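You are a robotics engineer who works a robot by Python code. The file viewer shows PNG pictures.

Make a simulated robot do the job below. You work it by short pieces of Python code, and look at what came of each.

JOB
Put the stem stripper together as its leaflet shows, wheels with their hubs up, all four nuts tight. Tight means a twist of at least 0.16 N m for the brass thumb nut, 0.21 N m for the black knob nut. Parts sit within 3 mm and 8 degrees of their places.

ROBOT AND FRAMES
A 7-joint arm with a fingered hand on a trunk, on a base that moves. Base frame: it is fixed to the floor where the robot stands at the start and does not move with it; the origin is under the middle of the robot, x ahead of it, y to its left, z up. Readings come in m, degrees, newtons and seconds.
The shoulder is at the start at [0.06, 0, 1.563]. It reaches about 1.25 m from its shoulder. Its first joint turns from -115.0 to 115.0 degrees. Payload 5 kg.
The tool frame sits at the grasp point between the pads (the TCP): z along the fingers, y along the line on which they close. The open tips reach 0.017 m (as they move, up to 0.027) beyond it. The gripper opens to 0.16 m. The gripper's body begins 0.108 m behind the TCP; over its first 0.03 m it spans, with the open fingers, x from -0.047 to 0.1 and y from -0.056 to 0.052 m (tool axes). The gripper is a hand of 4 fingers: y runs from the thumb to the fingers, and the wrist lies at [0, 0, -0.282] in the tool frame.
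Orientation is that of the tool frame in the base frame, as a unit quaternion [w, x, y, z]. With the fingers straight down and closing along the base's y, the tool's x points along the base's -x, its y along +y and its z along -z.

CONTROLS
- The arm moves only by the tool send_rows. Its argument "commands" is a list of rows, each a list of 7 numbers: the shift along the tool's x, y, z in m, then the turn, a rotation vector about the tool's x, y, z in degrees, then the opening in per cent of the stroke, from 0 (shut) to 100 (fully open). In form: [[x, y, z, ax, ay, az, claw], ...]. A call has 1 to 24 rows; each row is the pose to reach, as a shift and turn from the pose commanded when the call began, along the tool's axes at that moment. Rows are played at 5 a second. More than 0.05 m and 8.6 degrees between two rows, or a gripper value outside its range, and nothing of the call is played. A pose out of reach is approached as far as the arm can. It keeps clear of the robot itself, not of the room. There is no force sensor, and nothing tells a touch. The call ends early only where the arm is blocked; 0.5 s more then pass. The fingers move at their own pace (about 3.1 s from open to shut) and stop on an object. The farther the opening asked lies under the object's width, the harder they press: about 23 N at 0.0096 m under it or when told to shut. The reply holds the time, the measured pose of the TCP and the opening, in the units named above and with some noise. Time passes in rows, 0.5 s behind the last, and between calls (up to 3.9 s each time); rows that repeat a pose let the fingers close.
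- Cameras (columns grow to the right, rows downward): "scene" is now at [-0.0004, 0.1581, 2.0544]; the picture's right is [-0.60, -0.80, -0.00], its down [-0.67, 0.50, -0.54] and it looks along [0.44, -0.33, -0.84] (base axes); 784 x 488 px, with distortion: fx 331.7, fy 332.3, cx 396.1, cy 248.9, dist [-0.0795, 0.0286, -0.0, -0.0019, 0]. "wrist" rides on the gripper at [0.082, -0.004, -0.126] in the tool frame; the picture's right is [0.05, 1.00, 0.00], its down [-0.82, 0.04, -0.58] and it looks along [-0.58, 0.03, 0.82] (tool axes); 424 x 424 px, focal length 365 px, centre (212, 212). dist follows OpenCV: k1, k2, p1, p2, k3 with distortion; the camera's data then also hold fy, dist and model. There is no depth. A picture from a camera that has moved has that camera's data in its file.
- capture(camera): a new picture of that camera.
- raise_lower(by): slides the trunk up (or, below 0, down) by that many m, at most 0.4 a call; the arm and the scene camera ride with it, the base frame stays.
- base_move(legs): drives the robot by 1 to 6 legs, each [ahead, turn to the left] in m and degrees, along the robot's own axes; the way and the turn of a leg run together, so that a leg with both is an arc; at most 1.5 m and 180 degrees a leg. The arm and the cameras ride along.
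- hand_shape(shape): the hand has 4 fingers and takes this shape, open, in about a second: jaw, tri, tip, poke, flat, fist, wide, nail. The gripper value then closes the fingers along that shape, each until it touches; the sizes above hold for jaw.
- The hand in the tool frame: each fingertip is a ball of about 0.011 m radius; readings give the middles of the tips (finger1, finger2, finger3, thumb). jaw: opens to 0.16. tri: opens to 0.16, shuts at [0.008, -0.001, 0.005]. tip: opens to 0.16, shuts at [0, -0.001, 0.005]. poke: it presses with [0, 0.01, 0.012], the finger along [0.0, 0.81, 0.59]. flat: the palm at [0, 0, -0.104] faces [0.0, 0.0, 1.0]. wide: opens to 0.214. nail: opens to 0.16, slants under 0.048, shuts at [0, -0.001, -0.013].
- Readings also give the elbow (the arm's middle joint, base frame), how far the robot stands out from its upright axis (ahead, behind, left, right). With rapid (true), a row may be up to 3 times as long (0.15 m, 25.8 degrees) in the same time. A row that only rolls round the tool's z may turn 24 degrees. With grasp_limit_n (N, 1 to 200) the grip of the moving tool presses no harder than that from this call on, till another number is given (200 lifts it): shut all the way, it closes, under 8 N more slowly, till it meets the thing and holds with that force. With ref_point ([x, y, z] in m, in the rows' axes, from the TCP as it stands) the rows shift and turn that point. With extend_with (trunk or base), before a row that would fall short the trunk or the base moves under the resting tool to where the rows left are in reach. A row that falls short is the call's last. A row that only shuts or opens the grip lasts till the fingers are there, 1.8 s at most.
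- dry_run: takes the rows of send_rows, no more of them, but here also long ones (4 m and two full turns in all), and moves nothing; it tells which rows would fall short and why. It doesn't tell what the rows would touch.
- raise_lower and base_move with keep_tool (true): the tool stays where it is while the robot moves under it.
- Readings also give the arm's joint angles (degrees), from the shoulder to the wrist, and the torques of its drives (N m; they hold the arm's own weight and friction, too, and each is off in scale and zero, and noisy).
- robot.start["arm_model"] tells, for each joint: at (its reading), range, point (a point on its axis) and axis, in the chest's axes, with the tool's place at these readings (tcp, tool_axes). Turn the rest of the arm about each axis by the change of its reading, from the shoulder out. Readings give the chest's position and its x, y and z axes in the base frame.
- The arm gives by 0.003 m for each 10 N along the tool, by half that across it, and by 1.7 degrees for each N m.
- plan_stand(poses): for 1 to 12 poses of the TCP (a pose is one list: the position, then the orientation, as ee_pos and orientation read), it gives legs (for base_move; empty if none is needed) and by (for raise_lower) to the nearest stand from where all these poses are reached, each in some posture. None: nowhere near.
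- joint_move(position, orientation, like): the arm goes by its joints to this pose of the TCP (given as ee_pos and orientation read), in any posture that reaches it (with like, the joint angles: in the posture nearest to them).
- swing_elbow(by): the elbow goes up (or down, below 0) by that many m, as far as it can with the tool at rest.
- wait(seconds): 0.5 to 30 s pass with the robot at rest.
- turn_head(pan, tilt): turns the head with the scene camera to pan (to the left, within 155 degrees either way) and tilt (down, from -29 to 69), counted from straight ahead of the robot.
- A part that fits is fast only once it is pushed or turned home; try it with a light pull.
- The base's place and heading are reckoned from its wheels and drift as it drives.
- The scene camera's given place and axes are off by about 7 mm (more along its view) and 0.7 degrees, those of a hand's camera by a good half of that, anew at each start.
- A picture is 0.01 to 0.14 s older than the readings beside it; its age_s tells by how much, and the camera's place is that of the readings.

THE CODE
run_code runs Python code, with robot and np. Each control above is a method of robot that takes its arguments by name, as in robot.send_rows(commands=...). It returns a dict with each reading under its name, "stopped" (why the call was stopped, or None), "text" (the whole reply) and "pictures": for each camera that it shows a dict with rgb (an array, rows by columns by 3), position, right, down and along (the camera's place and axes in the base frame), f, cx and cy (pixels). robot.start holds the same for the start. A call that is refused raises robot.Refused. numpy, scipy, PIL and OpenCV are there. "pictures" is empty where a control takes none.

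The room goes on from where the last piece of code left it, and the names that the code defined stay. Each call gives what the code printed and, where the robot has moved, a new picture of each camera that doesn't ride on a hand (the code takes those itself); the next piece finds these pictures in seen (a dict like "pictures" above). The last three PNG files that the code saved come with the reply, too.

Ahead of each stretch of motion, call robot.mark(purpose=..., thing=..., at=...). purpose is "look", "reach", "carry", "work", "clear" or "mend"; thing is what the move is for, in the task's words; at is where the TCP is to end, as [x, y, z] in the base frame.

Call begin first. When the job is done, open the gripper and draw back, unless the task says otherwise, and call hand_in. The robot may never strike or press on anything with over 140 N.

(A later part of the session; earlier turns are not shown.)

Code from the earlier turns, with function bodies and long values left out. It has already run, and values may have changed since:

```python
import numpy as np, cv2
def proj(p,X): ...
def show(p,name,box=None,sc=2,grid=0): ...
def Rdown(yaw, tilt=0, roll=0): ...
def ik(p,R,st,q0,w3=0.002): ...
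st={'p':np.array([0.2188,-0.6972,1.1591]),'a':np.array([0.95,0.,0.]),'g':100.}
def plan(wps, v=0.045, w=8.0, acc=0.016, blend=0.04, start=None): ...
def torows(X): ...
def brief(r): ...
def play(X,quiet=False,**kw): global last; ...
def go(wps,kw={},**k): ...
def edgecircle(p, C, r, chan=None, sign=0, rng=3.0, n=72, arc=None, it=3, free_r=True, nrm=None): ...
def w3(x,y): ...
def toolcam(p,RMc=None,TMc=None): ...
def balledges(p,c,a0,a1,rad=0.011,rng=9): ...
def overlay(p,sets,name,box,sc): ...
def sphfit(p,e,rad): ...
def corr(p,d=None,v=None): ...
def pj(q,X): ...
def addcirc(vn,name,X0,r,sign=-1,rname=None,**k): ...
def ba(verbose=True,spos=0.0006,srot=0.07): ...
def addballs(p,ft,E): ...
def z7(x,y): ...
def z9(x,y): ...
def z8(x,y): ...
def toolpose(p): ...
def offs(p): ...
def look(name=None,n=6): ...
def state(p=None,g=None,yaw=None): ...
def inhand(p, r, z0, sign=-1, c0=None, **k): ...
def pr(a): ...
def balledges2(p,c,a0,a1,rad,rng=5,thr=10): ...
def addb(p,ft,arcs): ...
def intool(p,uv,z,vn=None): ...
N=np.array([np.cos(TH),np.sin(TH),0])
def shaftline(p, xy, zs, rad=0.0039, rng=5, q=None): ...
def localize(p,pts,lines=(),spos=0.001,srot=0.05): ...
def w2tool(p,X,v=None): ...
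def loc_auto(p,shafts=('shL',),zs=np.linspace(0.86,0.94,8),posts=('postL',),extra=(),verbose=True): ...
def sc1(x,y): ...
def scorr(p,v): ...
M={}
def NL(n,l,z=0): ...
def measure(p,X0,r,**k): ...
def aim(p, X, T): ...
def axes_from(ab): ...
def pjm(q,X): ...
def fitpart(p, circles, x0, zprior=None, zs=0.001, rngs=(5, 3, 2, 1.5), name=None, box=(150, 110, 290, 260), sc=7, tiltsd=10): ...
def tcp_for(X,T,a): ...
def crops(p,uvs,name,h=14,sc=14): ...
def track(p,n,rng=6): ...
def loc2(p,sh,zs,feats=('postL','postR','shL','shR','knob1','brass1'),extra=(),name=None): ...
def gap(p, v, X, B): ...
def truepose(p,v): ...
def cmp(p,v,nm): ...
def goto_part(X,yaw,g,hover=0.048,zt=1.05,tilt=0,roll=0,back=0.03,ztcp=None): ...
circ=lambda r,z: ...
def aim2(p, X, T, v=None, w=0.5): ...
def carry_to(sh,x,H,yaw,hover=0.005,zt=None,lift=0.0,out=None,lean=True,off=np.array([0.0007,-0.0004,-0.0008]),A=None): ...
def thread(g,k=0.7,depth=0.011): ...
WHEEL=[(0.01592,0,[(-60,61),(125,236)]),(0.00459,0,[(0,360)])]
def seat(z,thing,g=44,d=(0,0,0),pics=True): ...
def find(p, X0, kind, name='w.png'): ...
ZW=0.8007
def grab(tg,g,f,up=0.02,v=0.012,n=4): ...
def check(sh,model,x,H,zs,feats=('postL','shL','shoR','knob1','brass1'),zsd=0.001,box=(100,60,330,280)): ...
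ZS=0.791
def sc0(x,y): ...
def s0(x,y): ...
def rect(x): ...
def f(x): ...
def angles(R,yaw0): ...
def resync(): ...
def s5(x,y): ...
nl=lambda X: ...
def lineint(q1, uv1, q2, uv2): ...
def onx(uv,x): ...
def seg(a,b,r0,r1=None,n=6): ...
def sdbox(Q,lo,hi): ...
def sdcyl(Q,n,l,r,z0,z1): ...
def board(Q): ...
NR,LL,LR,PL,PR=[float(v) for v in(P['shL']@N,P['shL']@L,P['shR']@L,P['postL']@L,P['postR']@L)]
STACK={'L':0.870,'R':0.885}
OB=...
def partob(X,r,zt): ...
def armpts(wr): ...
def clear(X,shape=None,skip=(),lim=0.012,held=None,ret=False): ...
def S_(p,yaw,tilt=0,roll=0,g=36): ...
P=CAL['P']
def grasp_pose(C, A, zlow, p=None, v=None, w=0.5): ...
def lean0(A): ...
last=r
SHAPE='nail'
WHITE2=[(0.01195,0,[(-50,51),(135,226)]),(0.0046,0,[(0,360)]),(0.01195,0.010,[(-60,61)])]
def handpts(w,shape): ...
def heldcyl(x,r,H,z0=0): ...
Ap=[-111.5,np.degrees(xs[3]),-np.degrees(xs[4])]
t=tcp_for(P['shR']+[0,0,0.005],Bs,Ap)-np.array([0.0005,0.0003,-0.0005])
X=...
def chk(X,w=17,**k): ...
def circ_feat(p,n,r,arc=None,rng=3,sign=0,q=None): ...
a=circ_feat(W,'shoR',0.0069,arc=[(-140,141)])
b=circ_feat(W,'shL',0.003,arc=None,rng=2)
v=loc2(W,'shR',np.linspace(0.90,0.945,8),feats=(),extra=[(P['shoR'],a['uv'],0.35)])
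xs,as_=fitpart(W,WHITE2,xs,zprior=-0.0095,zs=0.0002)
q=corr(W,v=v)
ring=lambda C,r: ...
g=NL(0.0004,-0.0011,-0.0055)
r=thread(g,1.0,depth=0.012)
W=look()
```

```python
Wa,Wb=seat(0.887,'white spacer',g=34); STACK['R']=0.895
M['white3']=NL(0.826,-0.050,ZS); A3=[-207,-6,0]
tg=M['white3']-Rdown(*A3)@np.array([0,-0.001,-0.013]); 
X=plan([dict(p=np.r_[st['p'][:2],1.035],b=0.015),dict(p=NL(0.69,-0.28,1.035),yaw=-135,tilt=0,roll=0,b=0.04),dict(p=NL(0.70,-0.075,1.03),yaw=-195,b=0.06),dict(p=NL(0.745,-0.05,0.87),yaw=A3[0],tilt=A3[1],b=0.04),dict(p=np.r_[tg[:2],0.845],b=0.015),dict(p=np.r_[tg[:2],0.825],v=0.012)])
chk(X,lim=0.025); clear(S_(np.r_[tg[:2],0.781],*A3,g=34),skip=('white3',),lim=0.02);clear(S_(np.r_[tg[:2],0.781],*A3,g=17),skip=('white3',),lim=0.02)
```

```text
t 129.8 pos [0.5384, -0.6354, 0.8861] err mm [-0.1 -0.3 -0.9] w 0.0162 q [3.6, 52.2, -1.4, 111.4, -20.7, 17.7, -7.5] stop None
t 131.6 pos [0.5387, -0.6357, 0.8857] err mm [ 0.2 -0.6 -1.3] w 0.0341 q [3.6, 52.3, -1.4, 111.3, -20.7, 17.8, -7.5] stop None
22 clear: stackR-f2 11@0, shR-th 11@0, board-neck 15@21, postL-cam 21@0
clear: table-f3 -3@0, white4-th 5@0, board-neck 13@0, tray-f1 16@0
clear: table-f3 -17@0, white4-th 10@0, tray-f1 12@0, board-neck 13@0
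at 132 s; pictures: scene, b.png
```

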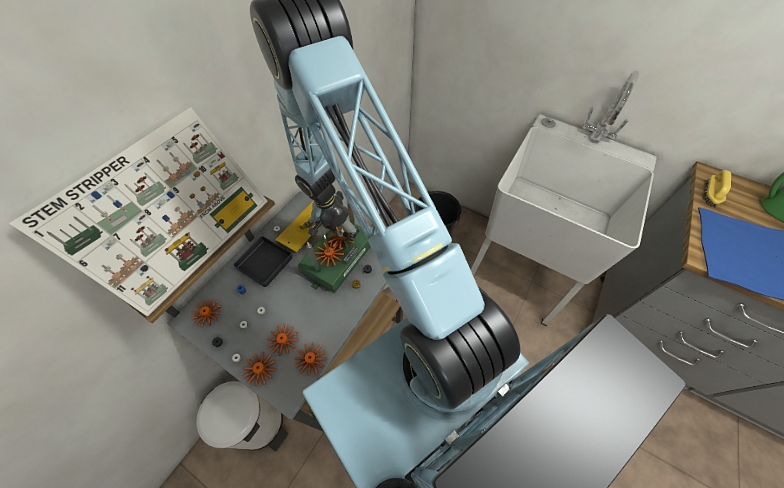

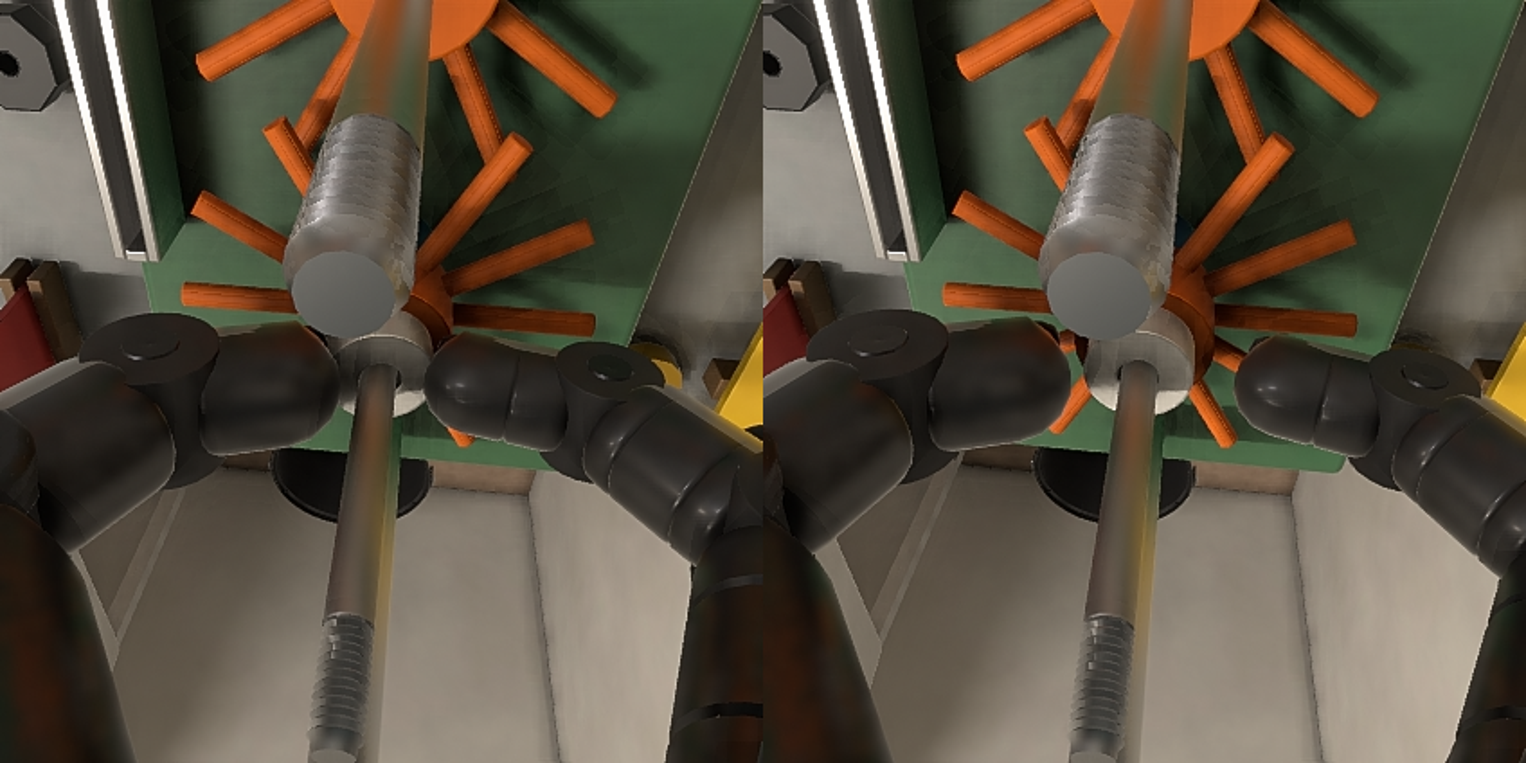

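```python
def profile(X,keys=('board',),w=17,**k):
    Xc=X.copy(); Xc[:,6]=np.maximum(Xc[:,6],w/1.6); B=[clear(x,ret=True,**k) for x in Xc]
    for key in keys: print(key,[int(b[key][0]*1000) for b in B])
    return min(b['board'][0] for b in B)
assert profile(X,('board','postL'))>0.012
robot.mark(purpose='reach',thing='white spacer',at=[float(tg[0]),float(tg[1]),0.781])
r=play(X); print(r['fingertips'])
Wh=look(); C=find(Wh,M['white3'],'white'); print(offs(Wh))
```

```text
board [84, 84, 74, 65, 50, 40, 38, 42, 46, 53, 62, 73, 85, 91, 69, 48, 39, 40, 43, 33, 19, 14]
postL [21, 42, 80, 123, 103, 73, 48, 34, 31, 37, 42, 28, 26, 40, 46, 48, 55, 63, 63, 70, 76, 77]
t 136.4 pos [0.7506, -0.351, 0.8248] err mm [-0.2  0.2 -0.2] w 0.0341 q [-30.6, 58.3, -4.6, 111.0, 31.3, 5.7, 70.1] stop None
[[0.0312, 0.1246, -0.0156], [-0.0001, 0.0277, -0.012], [-0.0294, 0.1214, -0.0116], [-0.0002, -0.0302, -0.0149]]
found [ 0.7526 -0.3507  0.791 ] from map [ 2.6 -1.1  0. ] r 4.52 11.87 rim-bore [0.   0.01 0.  ]
(array([0.0015, 0.0006, 0.    ]), array([0.1577, 0.0094, 0.4013]))
at 136 s; pictures: scene, w.png
```

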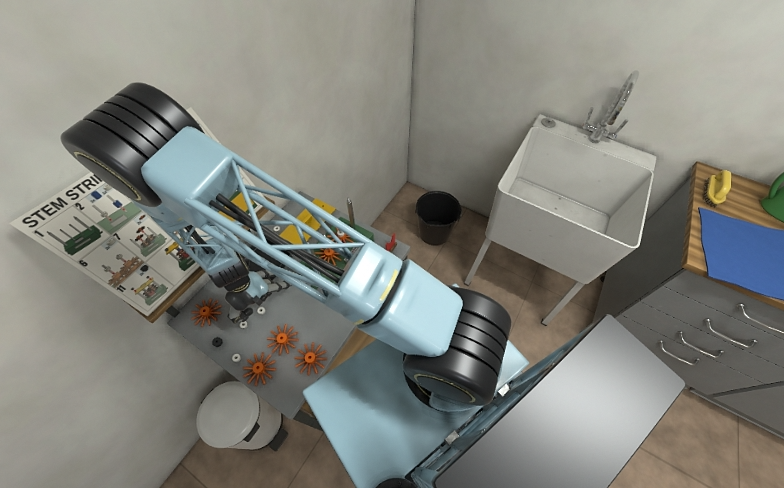

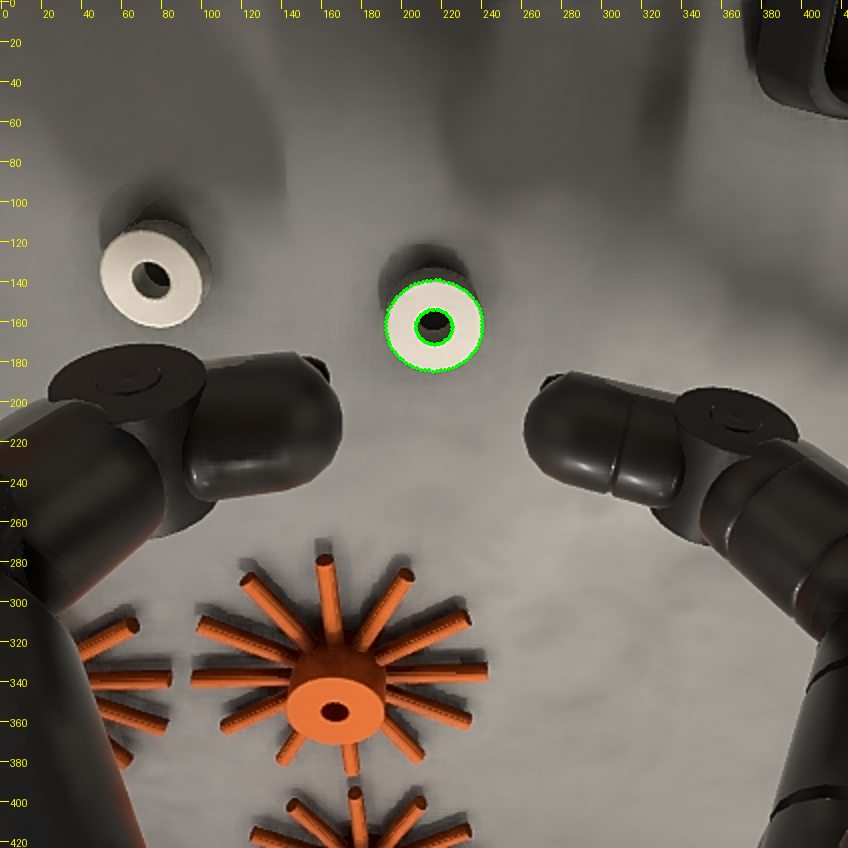

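```python
OFF=np.array([0.0006,0.0002,-0.0006]); BCN=np.array([0,-0.0008,-0.013])
def cmdfor(p,Xtcp,v=None):
    # command that puts the TCP at Xtcp, where Xtcp was measured through picture p
    t,_=truepose(p,v); s=p['st']['p']; j=((toolpose(p)[0]-s)+(np.array(p['last']['ee_pos'])-s))/2 if v is None else t-s
    return s+(np.array(Xtcp)-t)+0.6*(j-OFF)
def nail_grab(p,C,thing,to):
    T=C-st['R']@BCN; T[2]=C[2]-0.0112; tg=cmdfor(p,T); tg[2]=0.5*tg[2]+0.5*(0.7798-OFF[2]); print(nl(tg))
    X=plan([dict(p=tg+[0,0,0.02],v=0.014,b=0.005),dict(p=tg+[0,0,0.005],v=0.01,b=0.002),dict(p=tg,v=0.004)],acc=0.008)
    r=play(np.vstack([X,[state(tg,0)]*6]),grasp_limit_n=5); print(r['fingertips']); W0_=look()
    robot.mark(purpose='carry',thing=thing,at=list(map(float,to)))
    r=go([dict(d=[0,0,0.025],v=0.008)],acc=0.008); print(r['fingertips']); W=look()
    x0,_=fitpart(W0_,WHITE2,[0,-0.001,-0.0095]+lean0(st['a']),zprior=-0.0095,name='b.png',box=(150,140,280,270),sc=5)
    x,a=fitpart(W,WHITE2,x0,zprior=-0.0095,zs=0.0005,name='a.png',box=(150,140,280,270),sc=5); return W,x
Wg,xs=nail_grab(Wh,C,'white spacer',[0.564,-0.567,0.88])
```

```text
n 0.8289 l -0.0520 z 0.7802
t 140.0 pos [0.7517, -0.3542, 0.7826] err mm [-0.3 -1.7  2.4] w 0.0164 q [-30.7, 63.2, -4.4, 108.1, 32.1, 3.7, 70.3] stop None
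[[0.0301, 0.1091, -0.0014], [-0.0002, 0.0165, -0.0126], [-0.0299, 0.1171, -0.0083], [0.0006, -0.023, -0.0135]]
t 141.3 pos [0.7515, -0.3518, 0.805] err mm [-0.5  0.7 -0.2] w 0.0148 q [-29.9, 60.5, -3.9, 109.7, 31.9, 4.5, 69.8] stop None
[[0.0304, 0.107, -0.0012], [-0.0002, 0.0165, -0.0126], [-0.0302, 0.1051, -0.0001], [-0.0002, -0.0219, -0.0136]]
top [-1.47 -2.71 -9.81] lean [-5.9  6.8] bottom [-2.49 -1.52  0.06] med 0.11 137 / 137
top [-2.71 -3.76 -7.75] lean [-7.  13.9] bottom [-3.93 -1.35  1.88] med 0.11 137 / 137
at 141 s; pictures: scene, b.png, a.png
```

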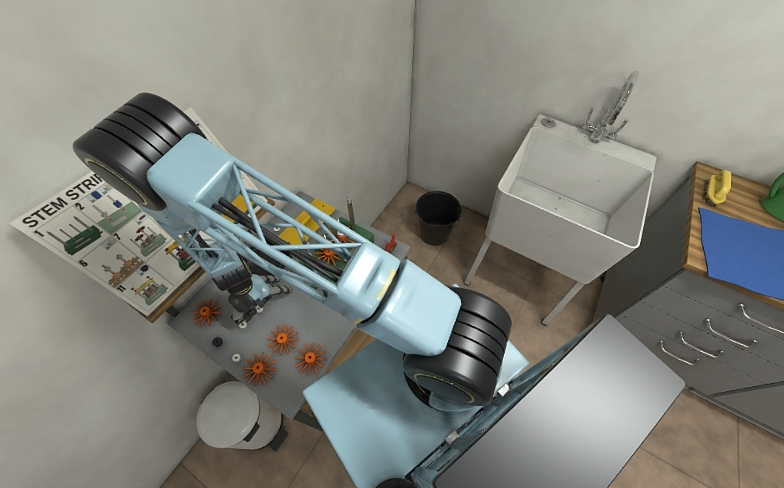

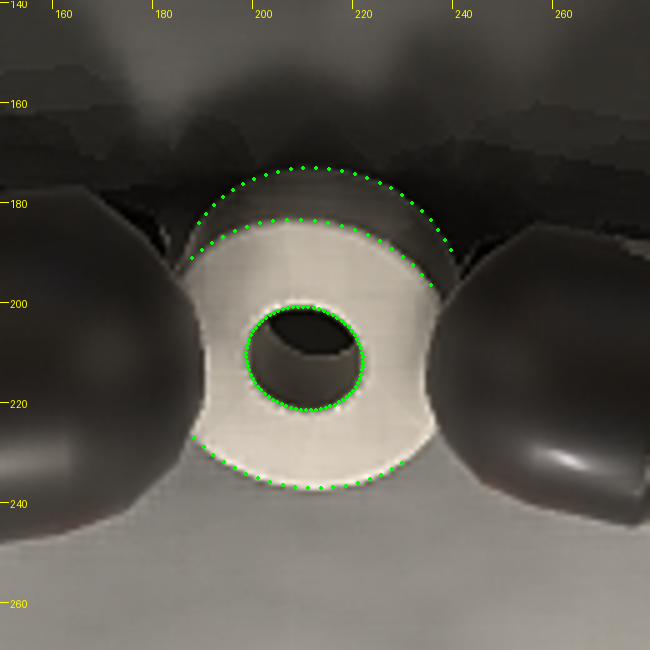

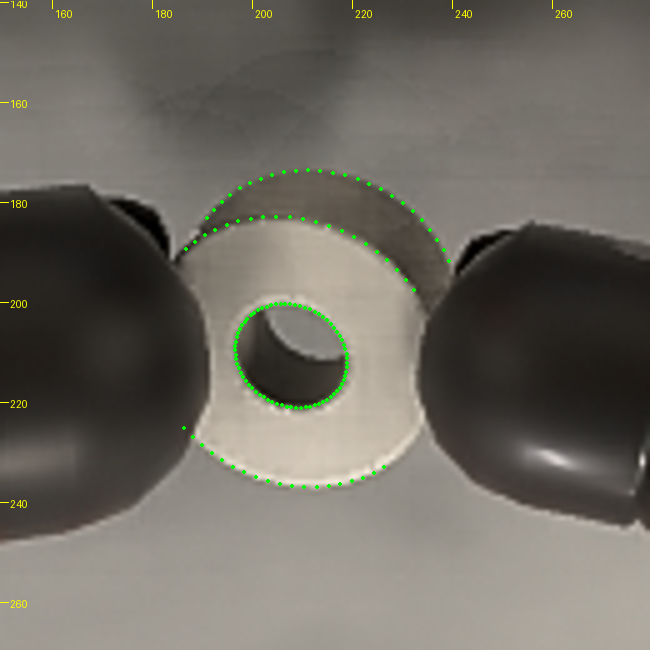

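```python
A=[st['a'][0],np.degrees(xs[3]),-np.degrees(xs[4])]
print(A); X=plan([dict(p=st['p']-N*0.02+[0,0,0.012],tilt=A[1],roll=A[2],v=0.015)])
chk(X,lim=0.02,skip=('white3',)); r=play(X); print(r['fingertips'])
W=look(); xs,as_=fitpart(W,WHITE2,xs,name='a.png',box=(150,140,280,270),sc=6)
```

```text
[np.float64(-207.0), np.float64(-6.989111868035894), np.float64(-13.91476783944903)]
6 clear: table-f3 -5@5, tray-f1 14@0, board-neck 16@0
t 143.1 pos [0.7346, -0.3468, 0.8177] err mm [ 1.2 -1.6  0.5] w 0.0148 q [-5.8, 60.8, 16.2, 114.4, 25.7, -0.5, 61.1] stop None
[[0.0304, 0.107, -0.0012], [-0.0002, 0.0165, -0.0126], [-0.0305, 0.1016, 0.0015], [-0.0002, -0.0219, -0.0136]]
top [-2.75 -3.83 -7.56] lean [-7.6 14.7] bottom [-4.08 -1.3   2.02] med 0.1 134 / 137
at 143 s; pictures: scene, a.png
```

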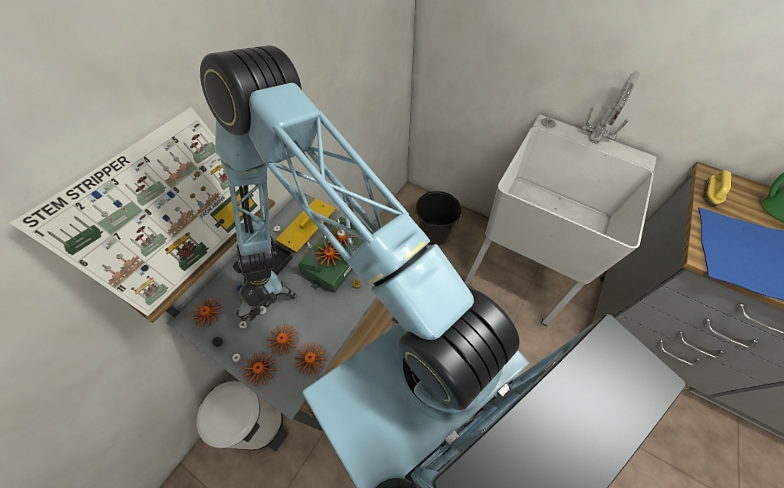

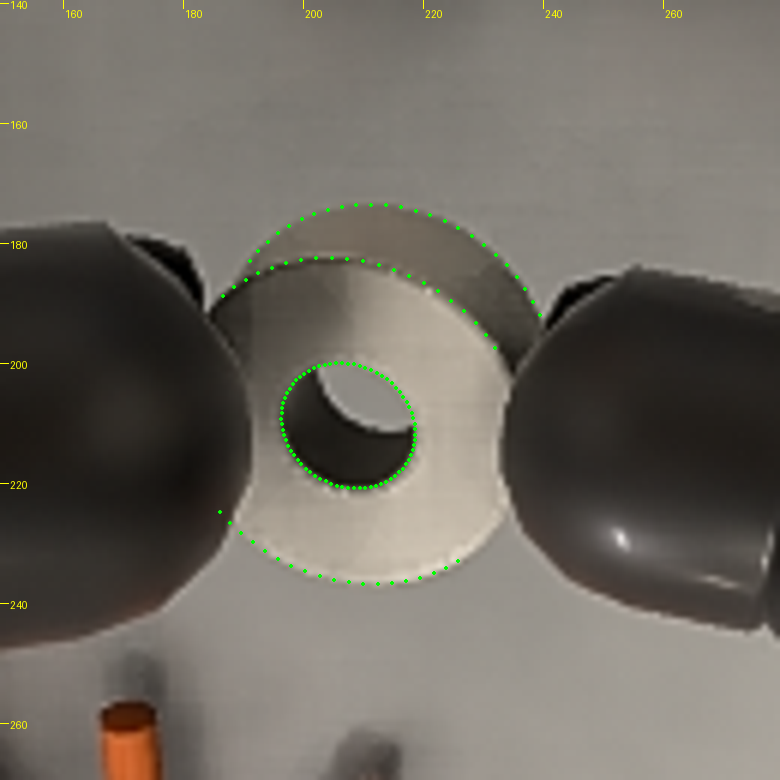

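```python
OB.pop('white3')
Ap=[-137,-7.3,-13]; Bs=xs[:3]+as_*0.01
t=tcp_for(P['shL']+[0,0,0.0055],Bs,Ap)-np.array([0.0005,0.0002,-0.0006])
X=plan([dict(p=NL(0.745,-0.05,0.87),b=0.04),dict(p=NL(0.68,-0.08,1.06),yaw=-195,b=0.06),dict(p=NL(0.70,-0.27,1.06),yaw=-155,b=0.04),dict(p=np.r_[t[:2],1.04],yaw=Ap[0],tilt=Ap[1],roll=Ap[2],b=0.016),dict(p=t+[0,0,0.015],v=0.02,b=0.005),dict(p=t,v=0.008)],v=0.035,acc=0.010)
X[:,6]=0
b=chk(X,held=heldcyl(xs,0.012,0.01),lim=0.025); profile(X,('board','postL'))
for z in(0.875,0.882,0.89): clear(S_(np.r_[t[:2],z],*Ap,g=34),lim=0.02)
```

```text
22 clear: table-f3 1@0, shL-held 8@21, board-f1 48@16
board [50, 66, 56, 48, 49, 58, 72, 95, 119, 113, 96, 80, 67, 61, 55, 50, 48, 49, 51, 53, 55, 57]
postL [75, 68, 64, 60, 54, 48, 43, 39, 35, 29, 28, 27, 43, 52, 55, 59, 60, 53, 46, 44, 41, 40]
clear: shL-th 1@0, shR-palm 3@0, stackR-f2 5@0, stackL-f2 6@0, base-f3 18@0, postL-palm 19@0, board-cam 70@0
clear: shL-th 6@0, stackR-f2 7@0, shR-palm 7@0, stackL-f2 12@0, board-cam 66@0
clear: shL-th 8@0, stackR-f2 11@0, shR-palm 14@0, stackL-f2 18@0, board-cam 63@0
at 143 s; pictures: none, as the robot has not moved
```

```python
r=play(X); print(r['fingertips'])
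W,xs,g=check('shL',WHITE2,xs,0.01,np.linspace(0.885,0.945,8),feats=('postL','shoR','knob1','brass1','shR'),box=(130,130,300,290))
```

```text
t 147.9 pos [0.5683, -0.5653, 0.979] err mm [ 1.   0.7 -1.3] w 0.0143 q [22.8, 47.4, 22.8, 109.3, -14.7, 40.3, 11.4] stop None
[[0.0304, 0.107, -0.0012], [0.0, 0.0153, -0.0114], [-0.0302, 0.1003, 0.0018], [-0.0002, -0.0219, -0.0136]]
top [-2.43 -4.13 -7.96] lean [-6.2 15. ] bottom [-3.51 -1.54  1.63] med 0.12 130 / 137
loc [('postL', 0.8), ('brass1', 0.95)] [6] [-0.6 -1.3  0. ] res 0.3
shL true-cmd [ 0.2  1.3 -0.7] cam-true [ 0.1  1.5 -0.1] ee-true [ 0.5 -0.3 -0.6] rot cam-cmd [ 0.29 -0.07  0.18]
gap mm [-0.49 -1.34 -5.91]
at 148 s; pictures: scene, a.png, w.png
```

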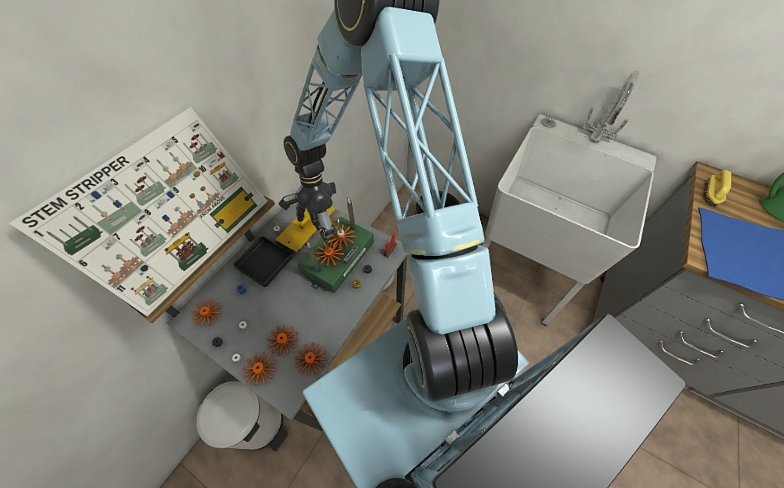

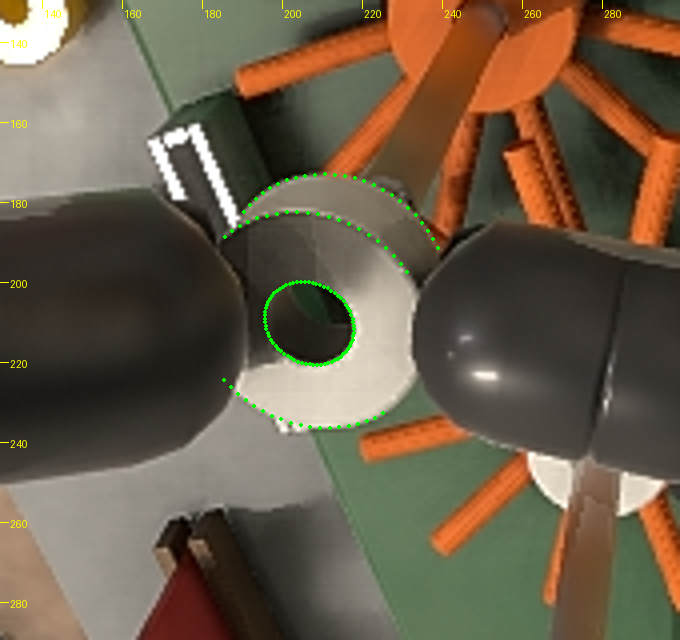

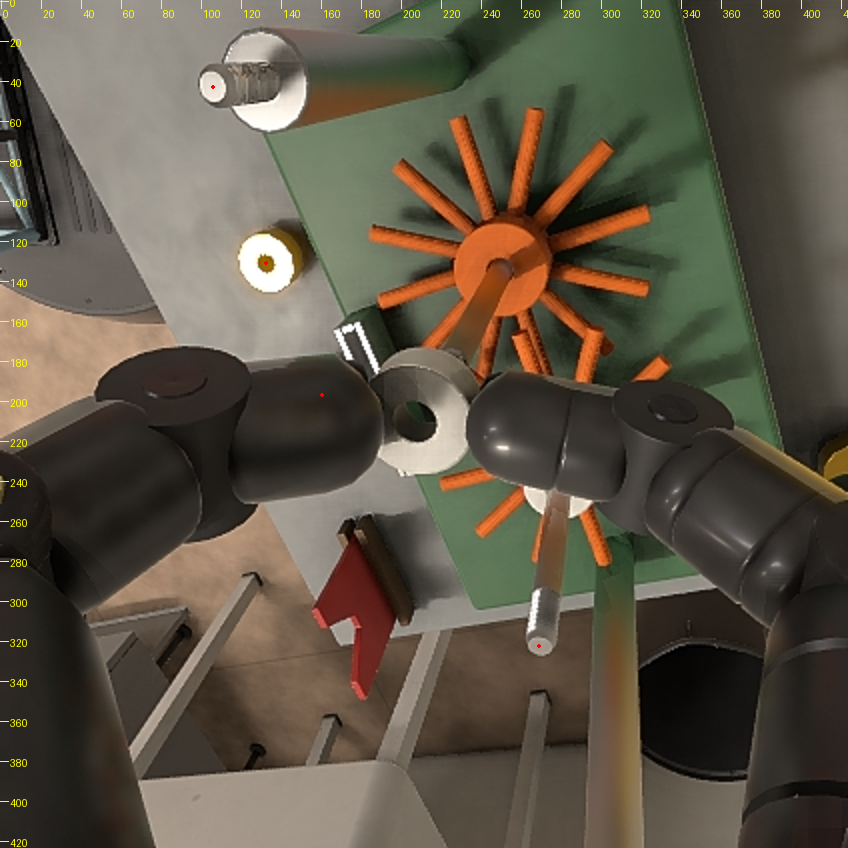

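```python
r=thread(g,0.8,depth=0.012)
W=look(); show(W,'a.png',(130,130,300,290),6,20); print(r['fingertips'])
```

```text
t 149.6 pos [0.5681, -0.5676, 0.9623] err mm [ 1.2 -0.6 -0.1] w 0.0143 q [22.4, 49.1, 22.0, 108.8, -15.2, 39.1, 11.4] stop None
[[0.0304, 0.107, -0.0012], [0.0, 0.0153, -0.0114], [-0.0302, 0.1003, 0.0018], [-0.0002, -0.0219, -0.0136]]
at 150 s; pictures: scene, a.png
```

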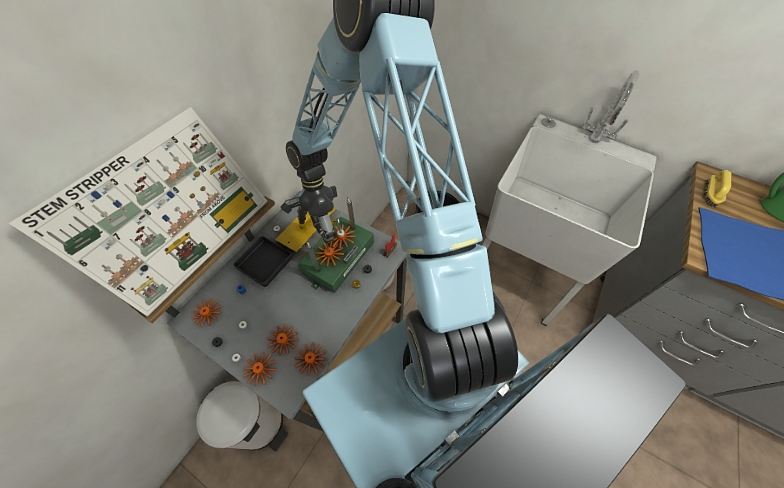

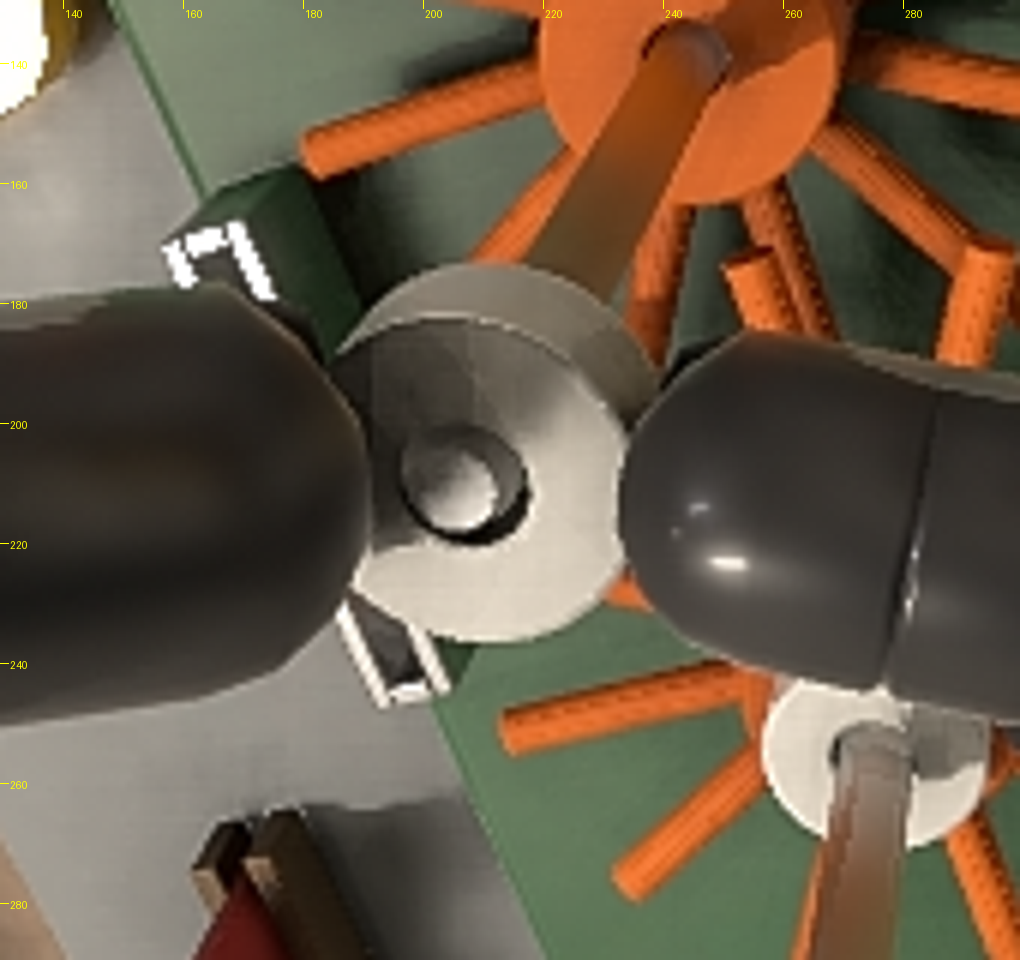

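```python
Wa,Wb=seat(0.885,'white spacer',g=36); STACK['L']=0.880
M['wheelC']=NL(0.6995,-0.0148,ZW)
X=plan([dict(p=np.r_[st['p'][:2],1.06],b=0.015),dict(p=NL(0.68,-0.17,1.06),yaw=-120,tilt=0,roll=0,b=0.05),dict(p=NL(0.69,-0.04,1.0),yaw=-111.5)])
b=chk(X,lim=0.025); assert b['board'][0]>0.02
robot.mark(purpose='reach',thing='wheel',at=[float(M['wheelC'][0]),float(M['wheelC'][1]),0.805])
r=play(X)
clear(state(g=160),'jaw',lim=0.03)
Wt=look(); show(Wt,'w.png',None,2,20)
```

```text
t 151.8 pos [0.5686, -0.5663, 0.8846] err mm [ 1.7  0.7 -0.4] w 0.0142 q [20.1, 56.5, 18.9, 106.4, -16.7, 33.7, 11.6] stop None
t 153.3 pos [0.5685, -0.5663, 0.8848] err mm [ 1.6  0.7 -0.2] w 0.0347 q [20.1, 56.5, 18.9, 106.4, -16.7, 33.7, 11.6] stop None
13 clear: shL-th 8@0, board-f1 9@5, stackR-f2 18@0, stackL-f2 19@0, shR-palm 23@0
Traceback (most recent call last):
  File "code85", line 5, in <module>
    b=chk(X,lim=0.025); assert b['board'][0]>0.02
                               ^^^^^^^^^^^^^^^^^^
AssertionError
at 153 s; pictures: scene, b.png
```

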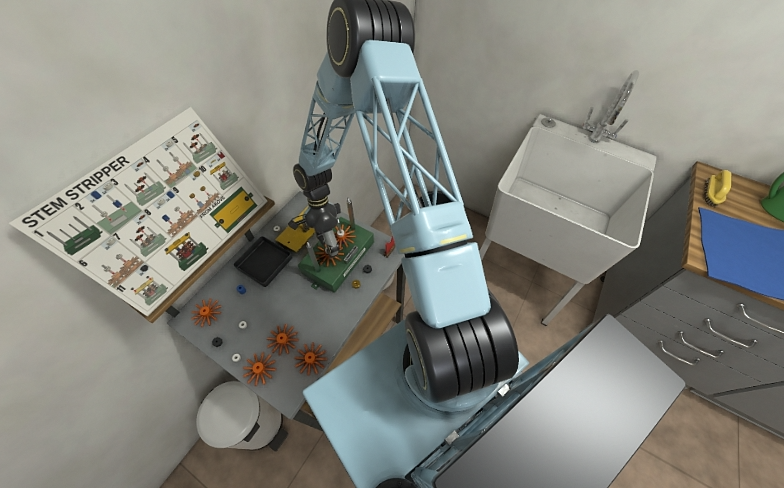

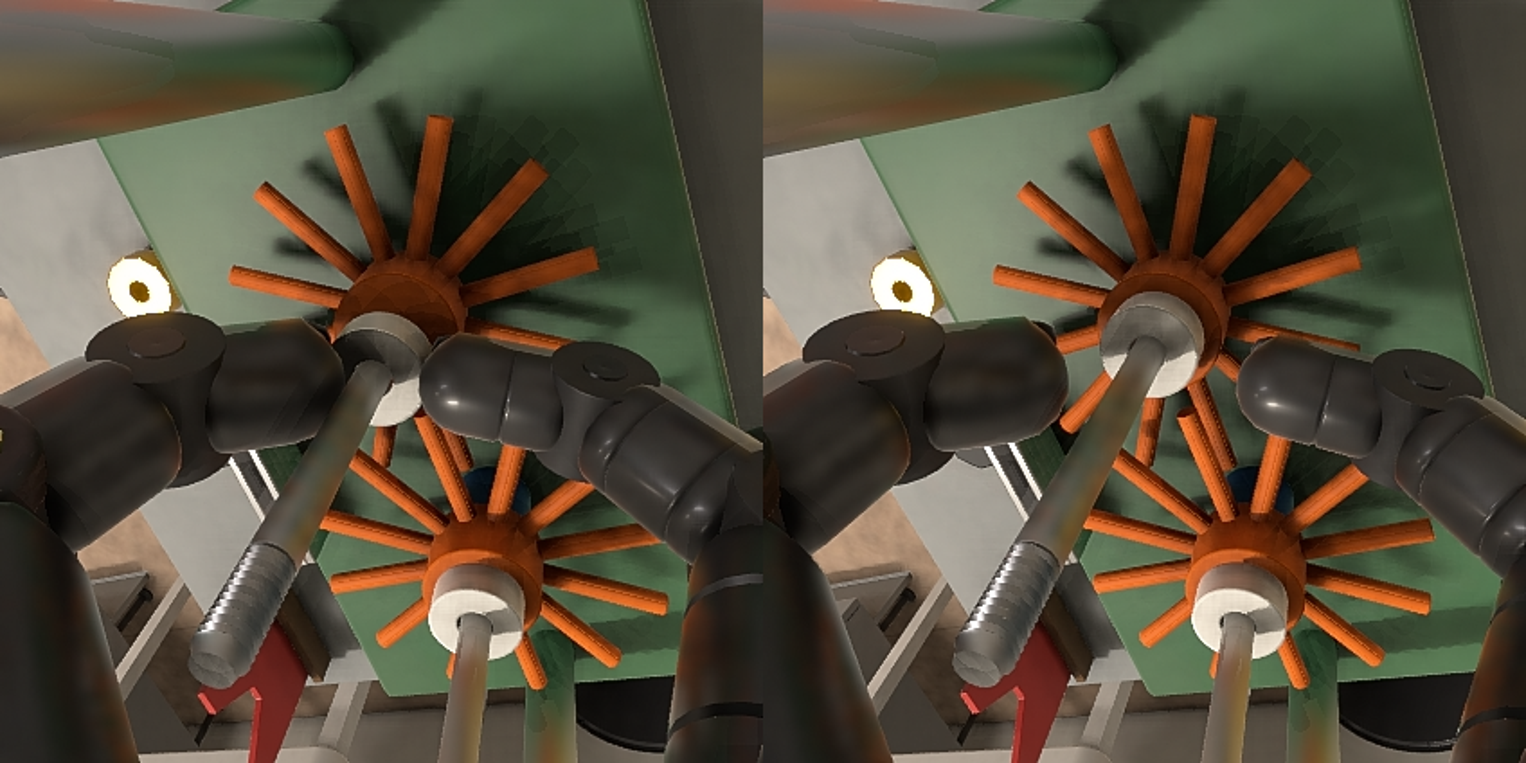

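```python
X=plan([dict(p=np.r_[st['p'][:2],1.02],b=0.015),dict(p=NL(0.68,-0.30,1.045),roll=-4,b=0.03),dict(p=NL(0.665,-0.15,1.045),yaw=-125,tilt=0,roll=0,b=0.05),dict(p=NL(0.69,-0.04,0.98),yaw=-111.5)])
b=chk(X,lim=0.025); assert b['board'][0]>0.02 and b['postL'][0]>0.012
robot.mark(purpose='reach',thing='wheel',at=[float(M['wheelC'][0]),float(M['wheelC'][1]),0.805])
r=play(X)
b=clear(state(g=160),'jaw',ret=True); assert min(v[0] for v in b.values())>0.02
def shape(s):
    global SHAPE,last
    last=robot.hand_shape(shape=s); SHAPE=s; st['g']=100.
shape('jaw')
X=plan([dict(p=M['wheelC']+[0,0,0.075],g=50,b=0.02,v=0.013),dict(p=M['wheelC']+[0,0,0.048],g=44,v=0.01)]); X[:,6]=44/1.6
b=chk(X,lim=0.02); r=play(X)
Wh=look(); C=find(Wh,M['wheelC'],'wheel')
```

```text
13 clear: shL-th 8@0, stackR-f2 18@0, stackL-f2 19@0, shR-palm 23@0, board-f1 52@3
t 156.4 pos [0.6278, -0.2894, 0.9801] err mm [0.6 1.  0.1] w 0.0349 q [-9.2, 38.3, 22.2, 131.7, -47.8, 18.1, 51.3] stop None
11 clear: board-f3 112@0
t 160.1 pos [0.6445, -0.2695, 0.8492] err mm [-0.8  1.   0.5] w 0.0456 q [-28.6, 53.0, 3.2, 125.3, -48.7, 3.0, 57.1] stop None
found [ 0.6465 -0.2707  0.8007] from map [ 1.3 -0.2  0. ] r 4.58 15.96 rim-bore [-0.05  0.11  0.  ]
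at 160 s; pictures: scene, w.png
```

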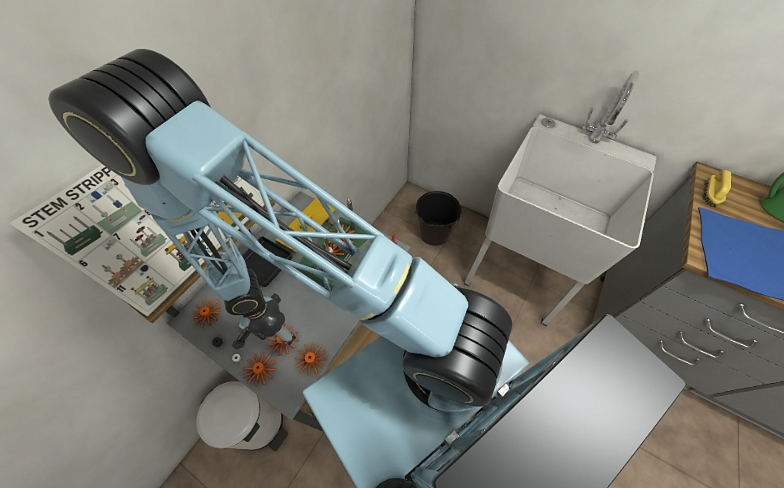

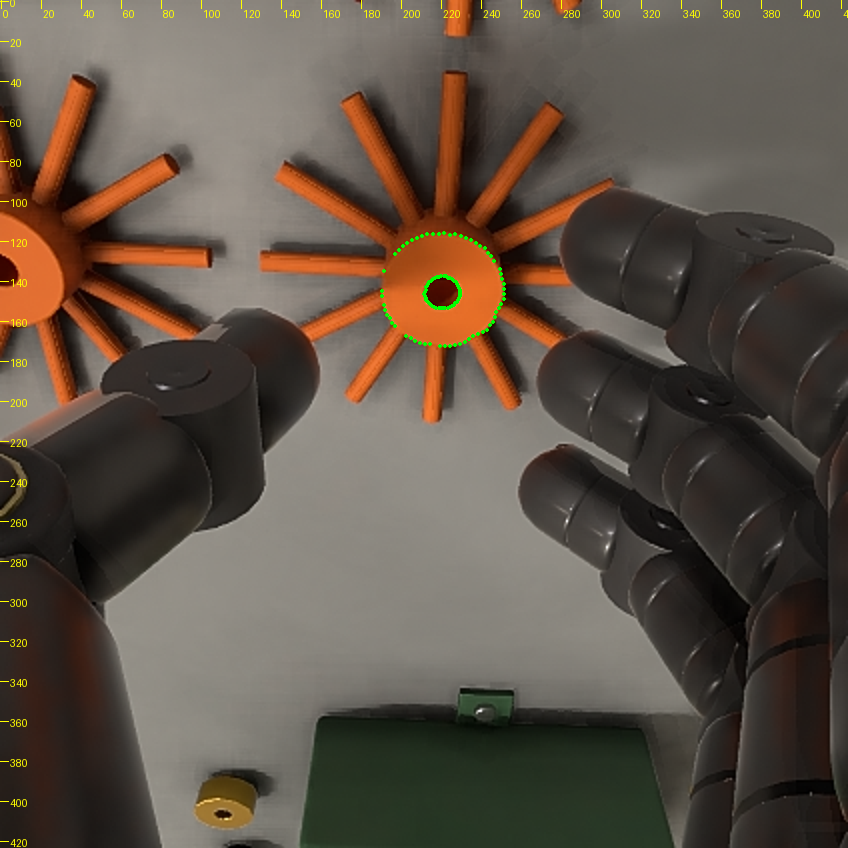

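```python
OFF=np.array([0.0003,0.0002,-0.0004])
def wheel_grab(p,C,to):
    tg=cmdfor(p,C-st['R']@np.array([0,0,0.005])); tg[2]=0.5*tg[2]+0.5*(0.8056-OFF[2]); print(nl(tg))
    r=grab(tg,20,6,n=6); W0_=look()
    x0,_=fitpart(W0_,WHEEL,[0,0,0.005]+lean0(st['a']),zprior=0.0055)
    robot.mark(purpose='carry',thing='wheel',at=list(map(float,to)))
    r=go([dict(d=[0,0,0.02],v=0.007)]); print(r['fingertips']); W=look()
    x,a=fitpart(W,WHEEL,x0,zprior=x0[2]+0.0007,name='a.png',box=(100,60,330,280),sc=4); return W,x
Wg,xw=wheel_grab(Wh,C,[0.564,-0.567,0.907]); OB.pop('wheelC')
```

```text
n 0.7008 l -0.0152 z 0.8056
t 162.6 pos [0.6466, -0.2703, 0.8074] err mm [0.3 1.1 1.8] w 0.0287 q [-32.1, 58.2, -0.7, 122.6, -47.8, -1.1, 57.0] stop None
[[0.0298, 0.0225, 0.0047], [-0.0001, 0.0266, 0.0063], [-0.03, 0.0206, 0.0064], [-0.0005, -0.0252, 0.0032]]
top [-0.47  1.2   5.71] lean [ 0.3 -0.5] bottom [-0.47  1.2   5.71] med 0.1 118 / 120
t 163.7 pos [0.6482, -0.271, 0.8257] err mm [1.9 0.4 0.1] w 0.0279 q [-30.6, 55.9, 0.8, 123.8, -47.8, 0.7, 56.4] stop None
[[0.0298, 0.022, 0.0047], [-0.0002, 0.0268, 0.0063], [-0.03, 0.0206, 0.0064], [-0.0005, -0.0252, 0.0032]]
top [-0.58  1.71  6.03] lean [ 0.4 -0.6] bottom [-0.58  1.71  6.03] med 0.12 119 / 120
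at 164 s; pictures: scene, a.png
```

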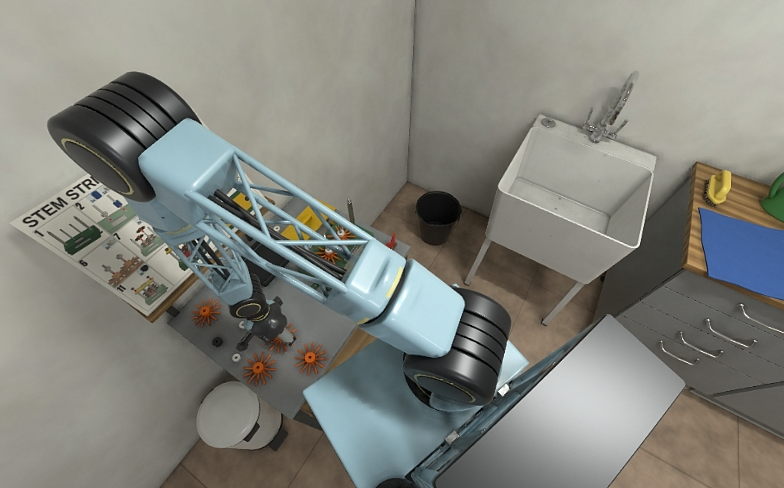

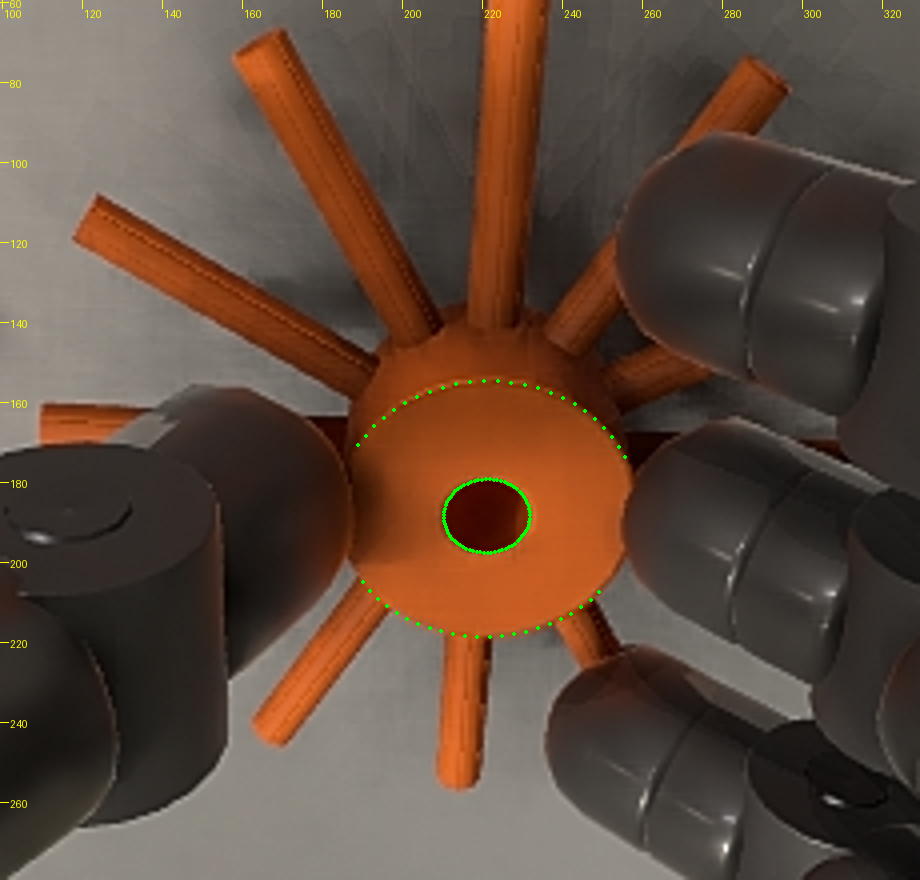

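```python
def heldwheel(x): return np.vstack([heldcyl(x,0.05,0.02,z0=0.014),heldcyl(x,0.016,0.02)])
def gate(X,held=None,w=17,skip=(),mins=0.004,minboard=0.012):
    b=chk(X,w=w,held=held,lim=0.02,skip=skip)
    bad={k:v for k,v in b.items() if v[0]<(minboard if k=='board' else mins)}
    assert not bad,bad
def carry(sh,x,H,A,via,held,hover=0.0055,zt=None,w=17,skip=(),v=0.04,acc=0.013):
    a,_,_=axes_from(x[3:]); B=x[:3]+a*H
    t=tcp_for(np.array(sh)+[0,0,hover],B,A)-OFF; zt=zt or 1.008+0.028+H+x[2]
    X=plan([dict(u) for u in via]+[dict(p=np.r_[t[:2],zt],yaw=A[0],tilt=A[1],roll=A[2],b=0.016),dict(p=t+[0,0,0.015],v=0.02,b=0.005),dict(p=t,v=0.008)],v=v,acc=acc)
    gate(X,held,w,skip,mins=0.003); return play(X)
r=carry(P['shL'],xw,0.02,[-137,0,0],[dict(p=NL(0.70,-0.04,1.065),b=0.08)],heldwheel(xw),w=26)
W,xw,g=check('shL',WHEEL,xw,0.02,[],feats=('postL','shoR','knob1','brass1'))
```

```text
19 clear: postL-held 9@17, shL-held 10@18, shR-held 19@18, board-f1 66@13
t 168.0 pos [0.5624, -0.566, 1.0034] err mm [-0.4 -0.2 -0.6] w 0.0275 q [20.1, 39.6, 22.0, 119.9, -32.5, 26.2, 30.0] stop None
top [-0.53  1.69  6.39] lean [-0.1 -0.5] bottom [-0.53  1.69  6.39] med 0.13 120 / 120
loc [('postL', 0.94), ('shoR', 0.89), ('brass1', 0.95)] [] [ 0.  -0.5  0.3] res 0.5
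shL true-cmd [-0.2  0.2  0.4] cam-true [-0.2  0.5 -0.3] ee-true [-0.1 -0.5 -1. ] rot cam-cmd [ 0.06 -0.15  0.14]
gap mm [ 0.38  0.01 -5.94]
at 168 s; pictures: scene, a.png, w.png
```

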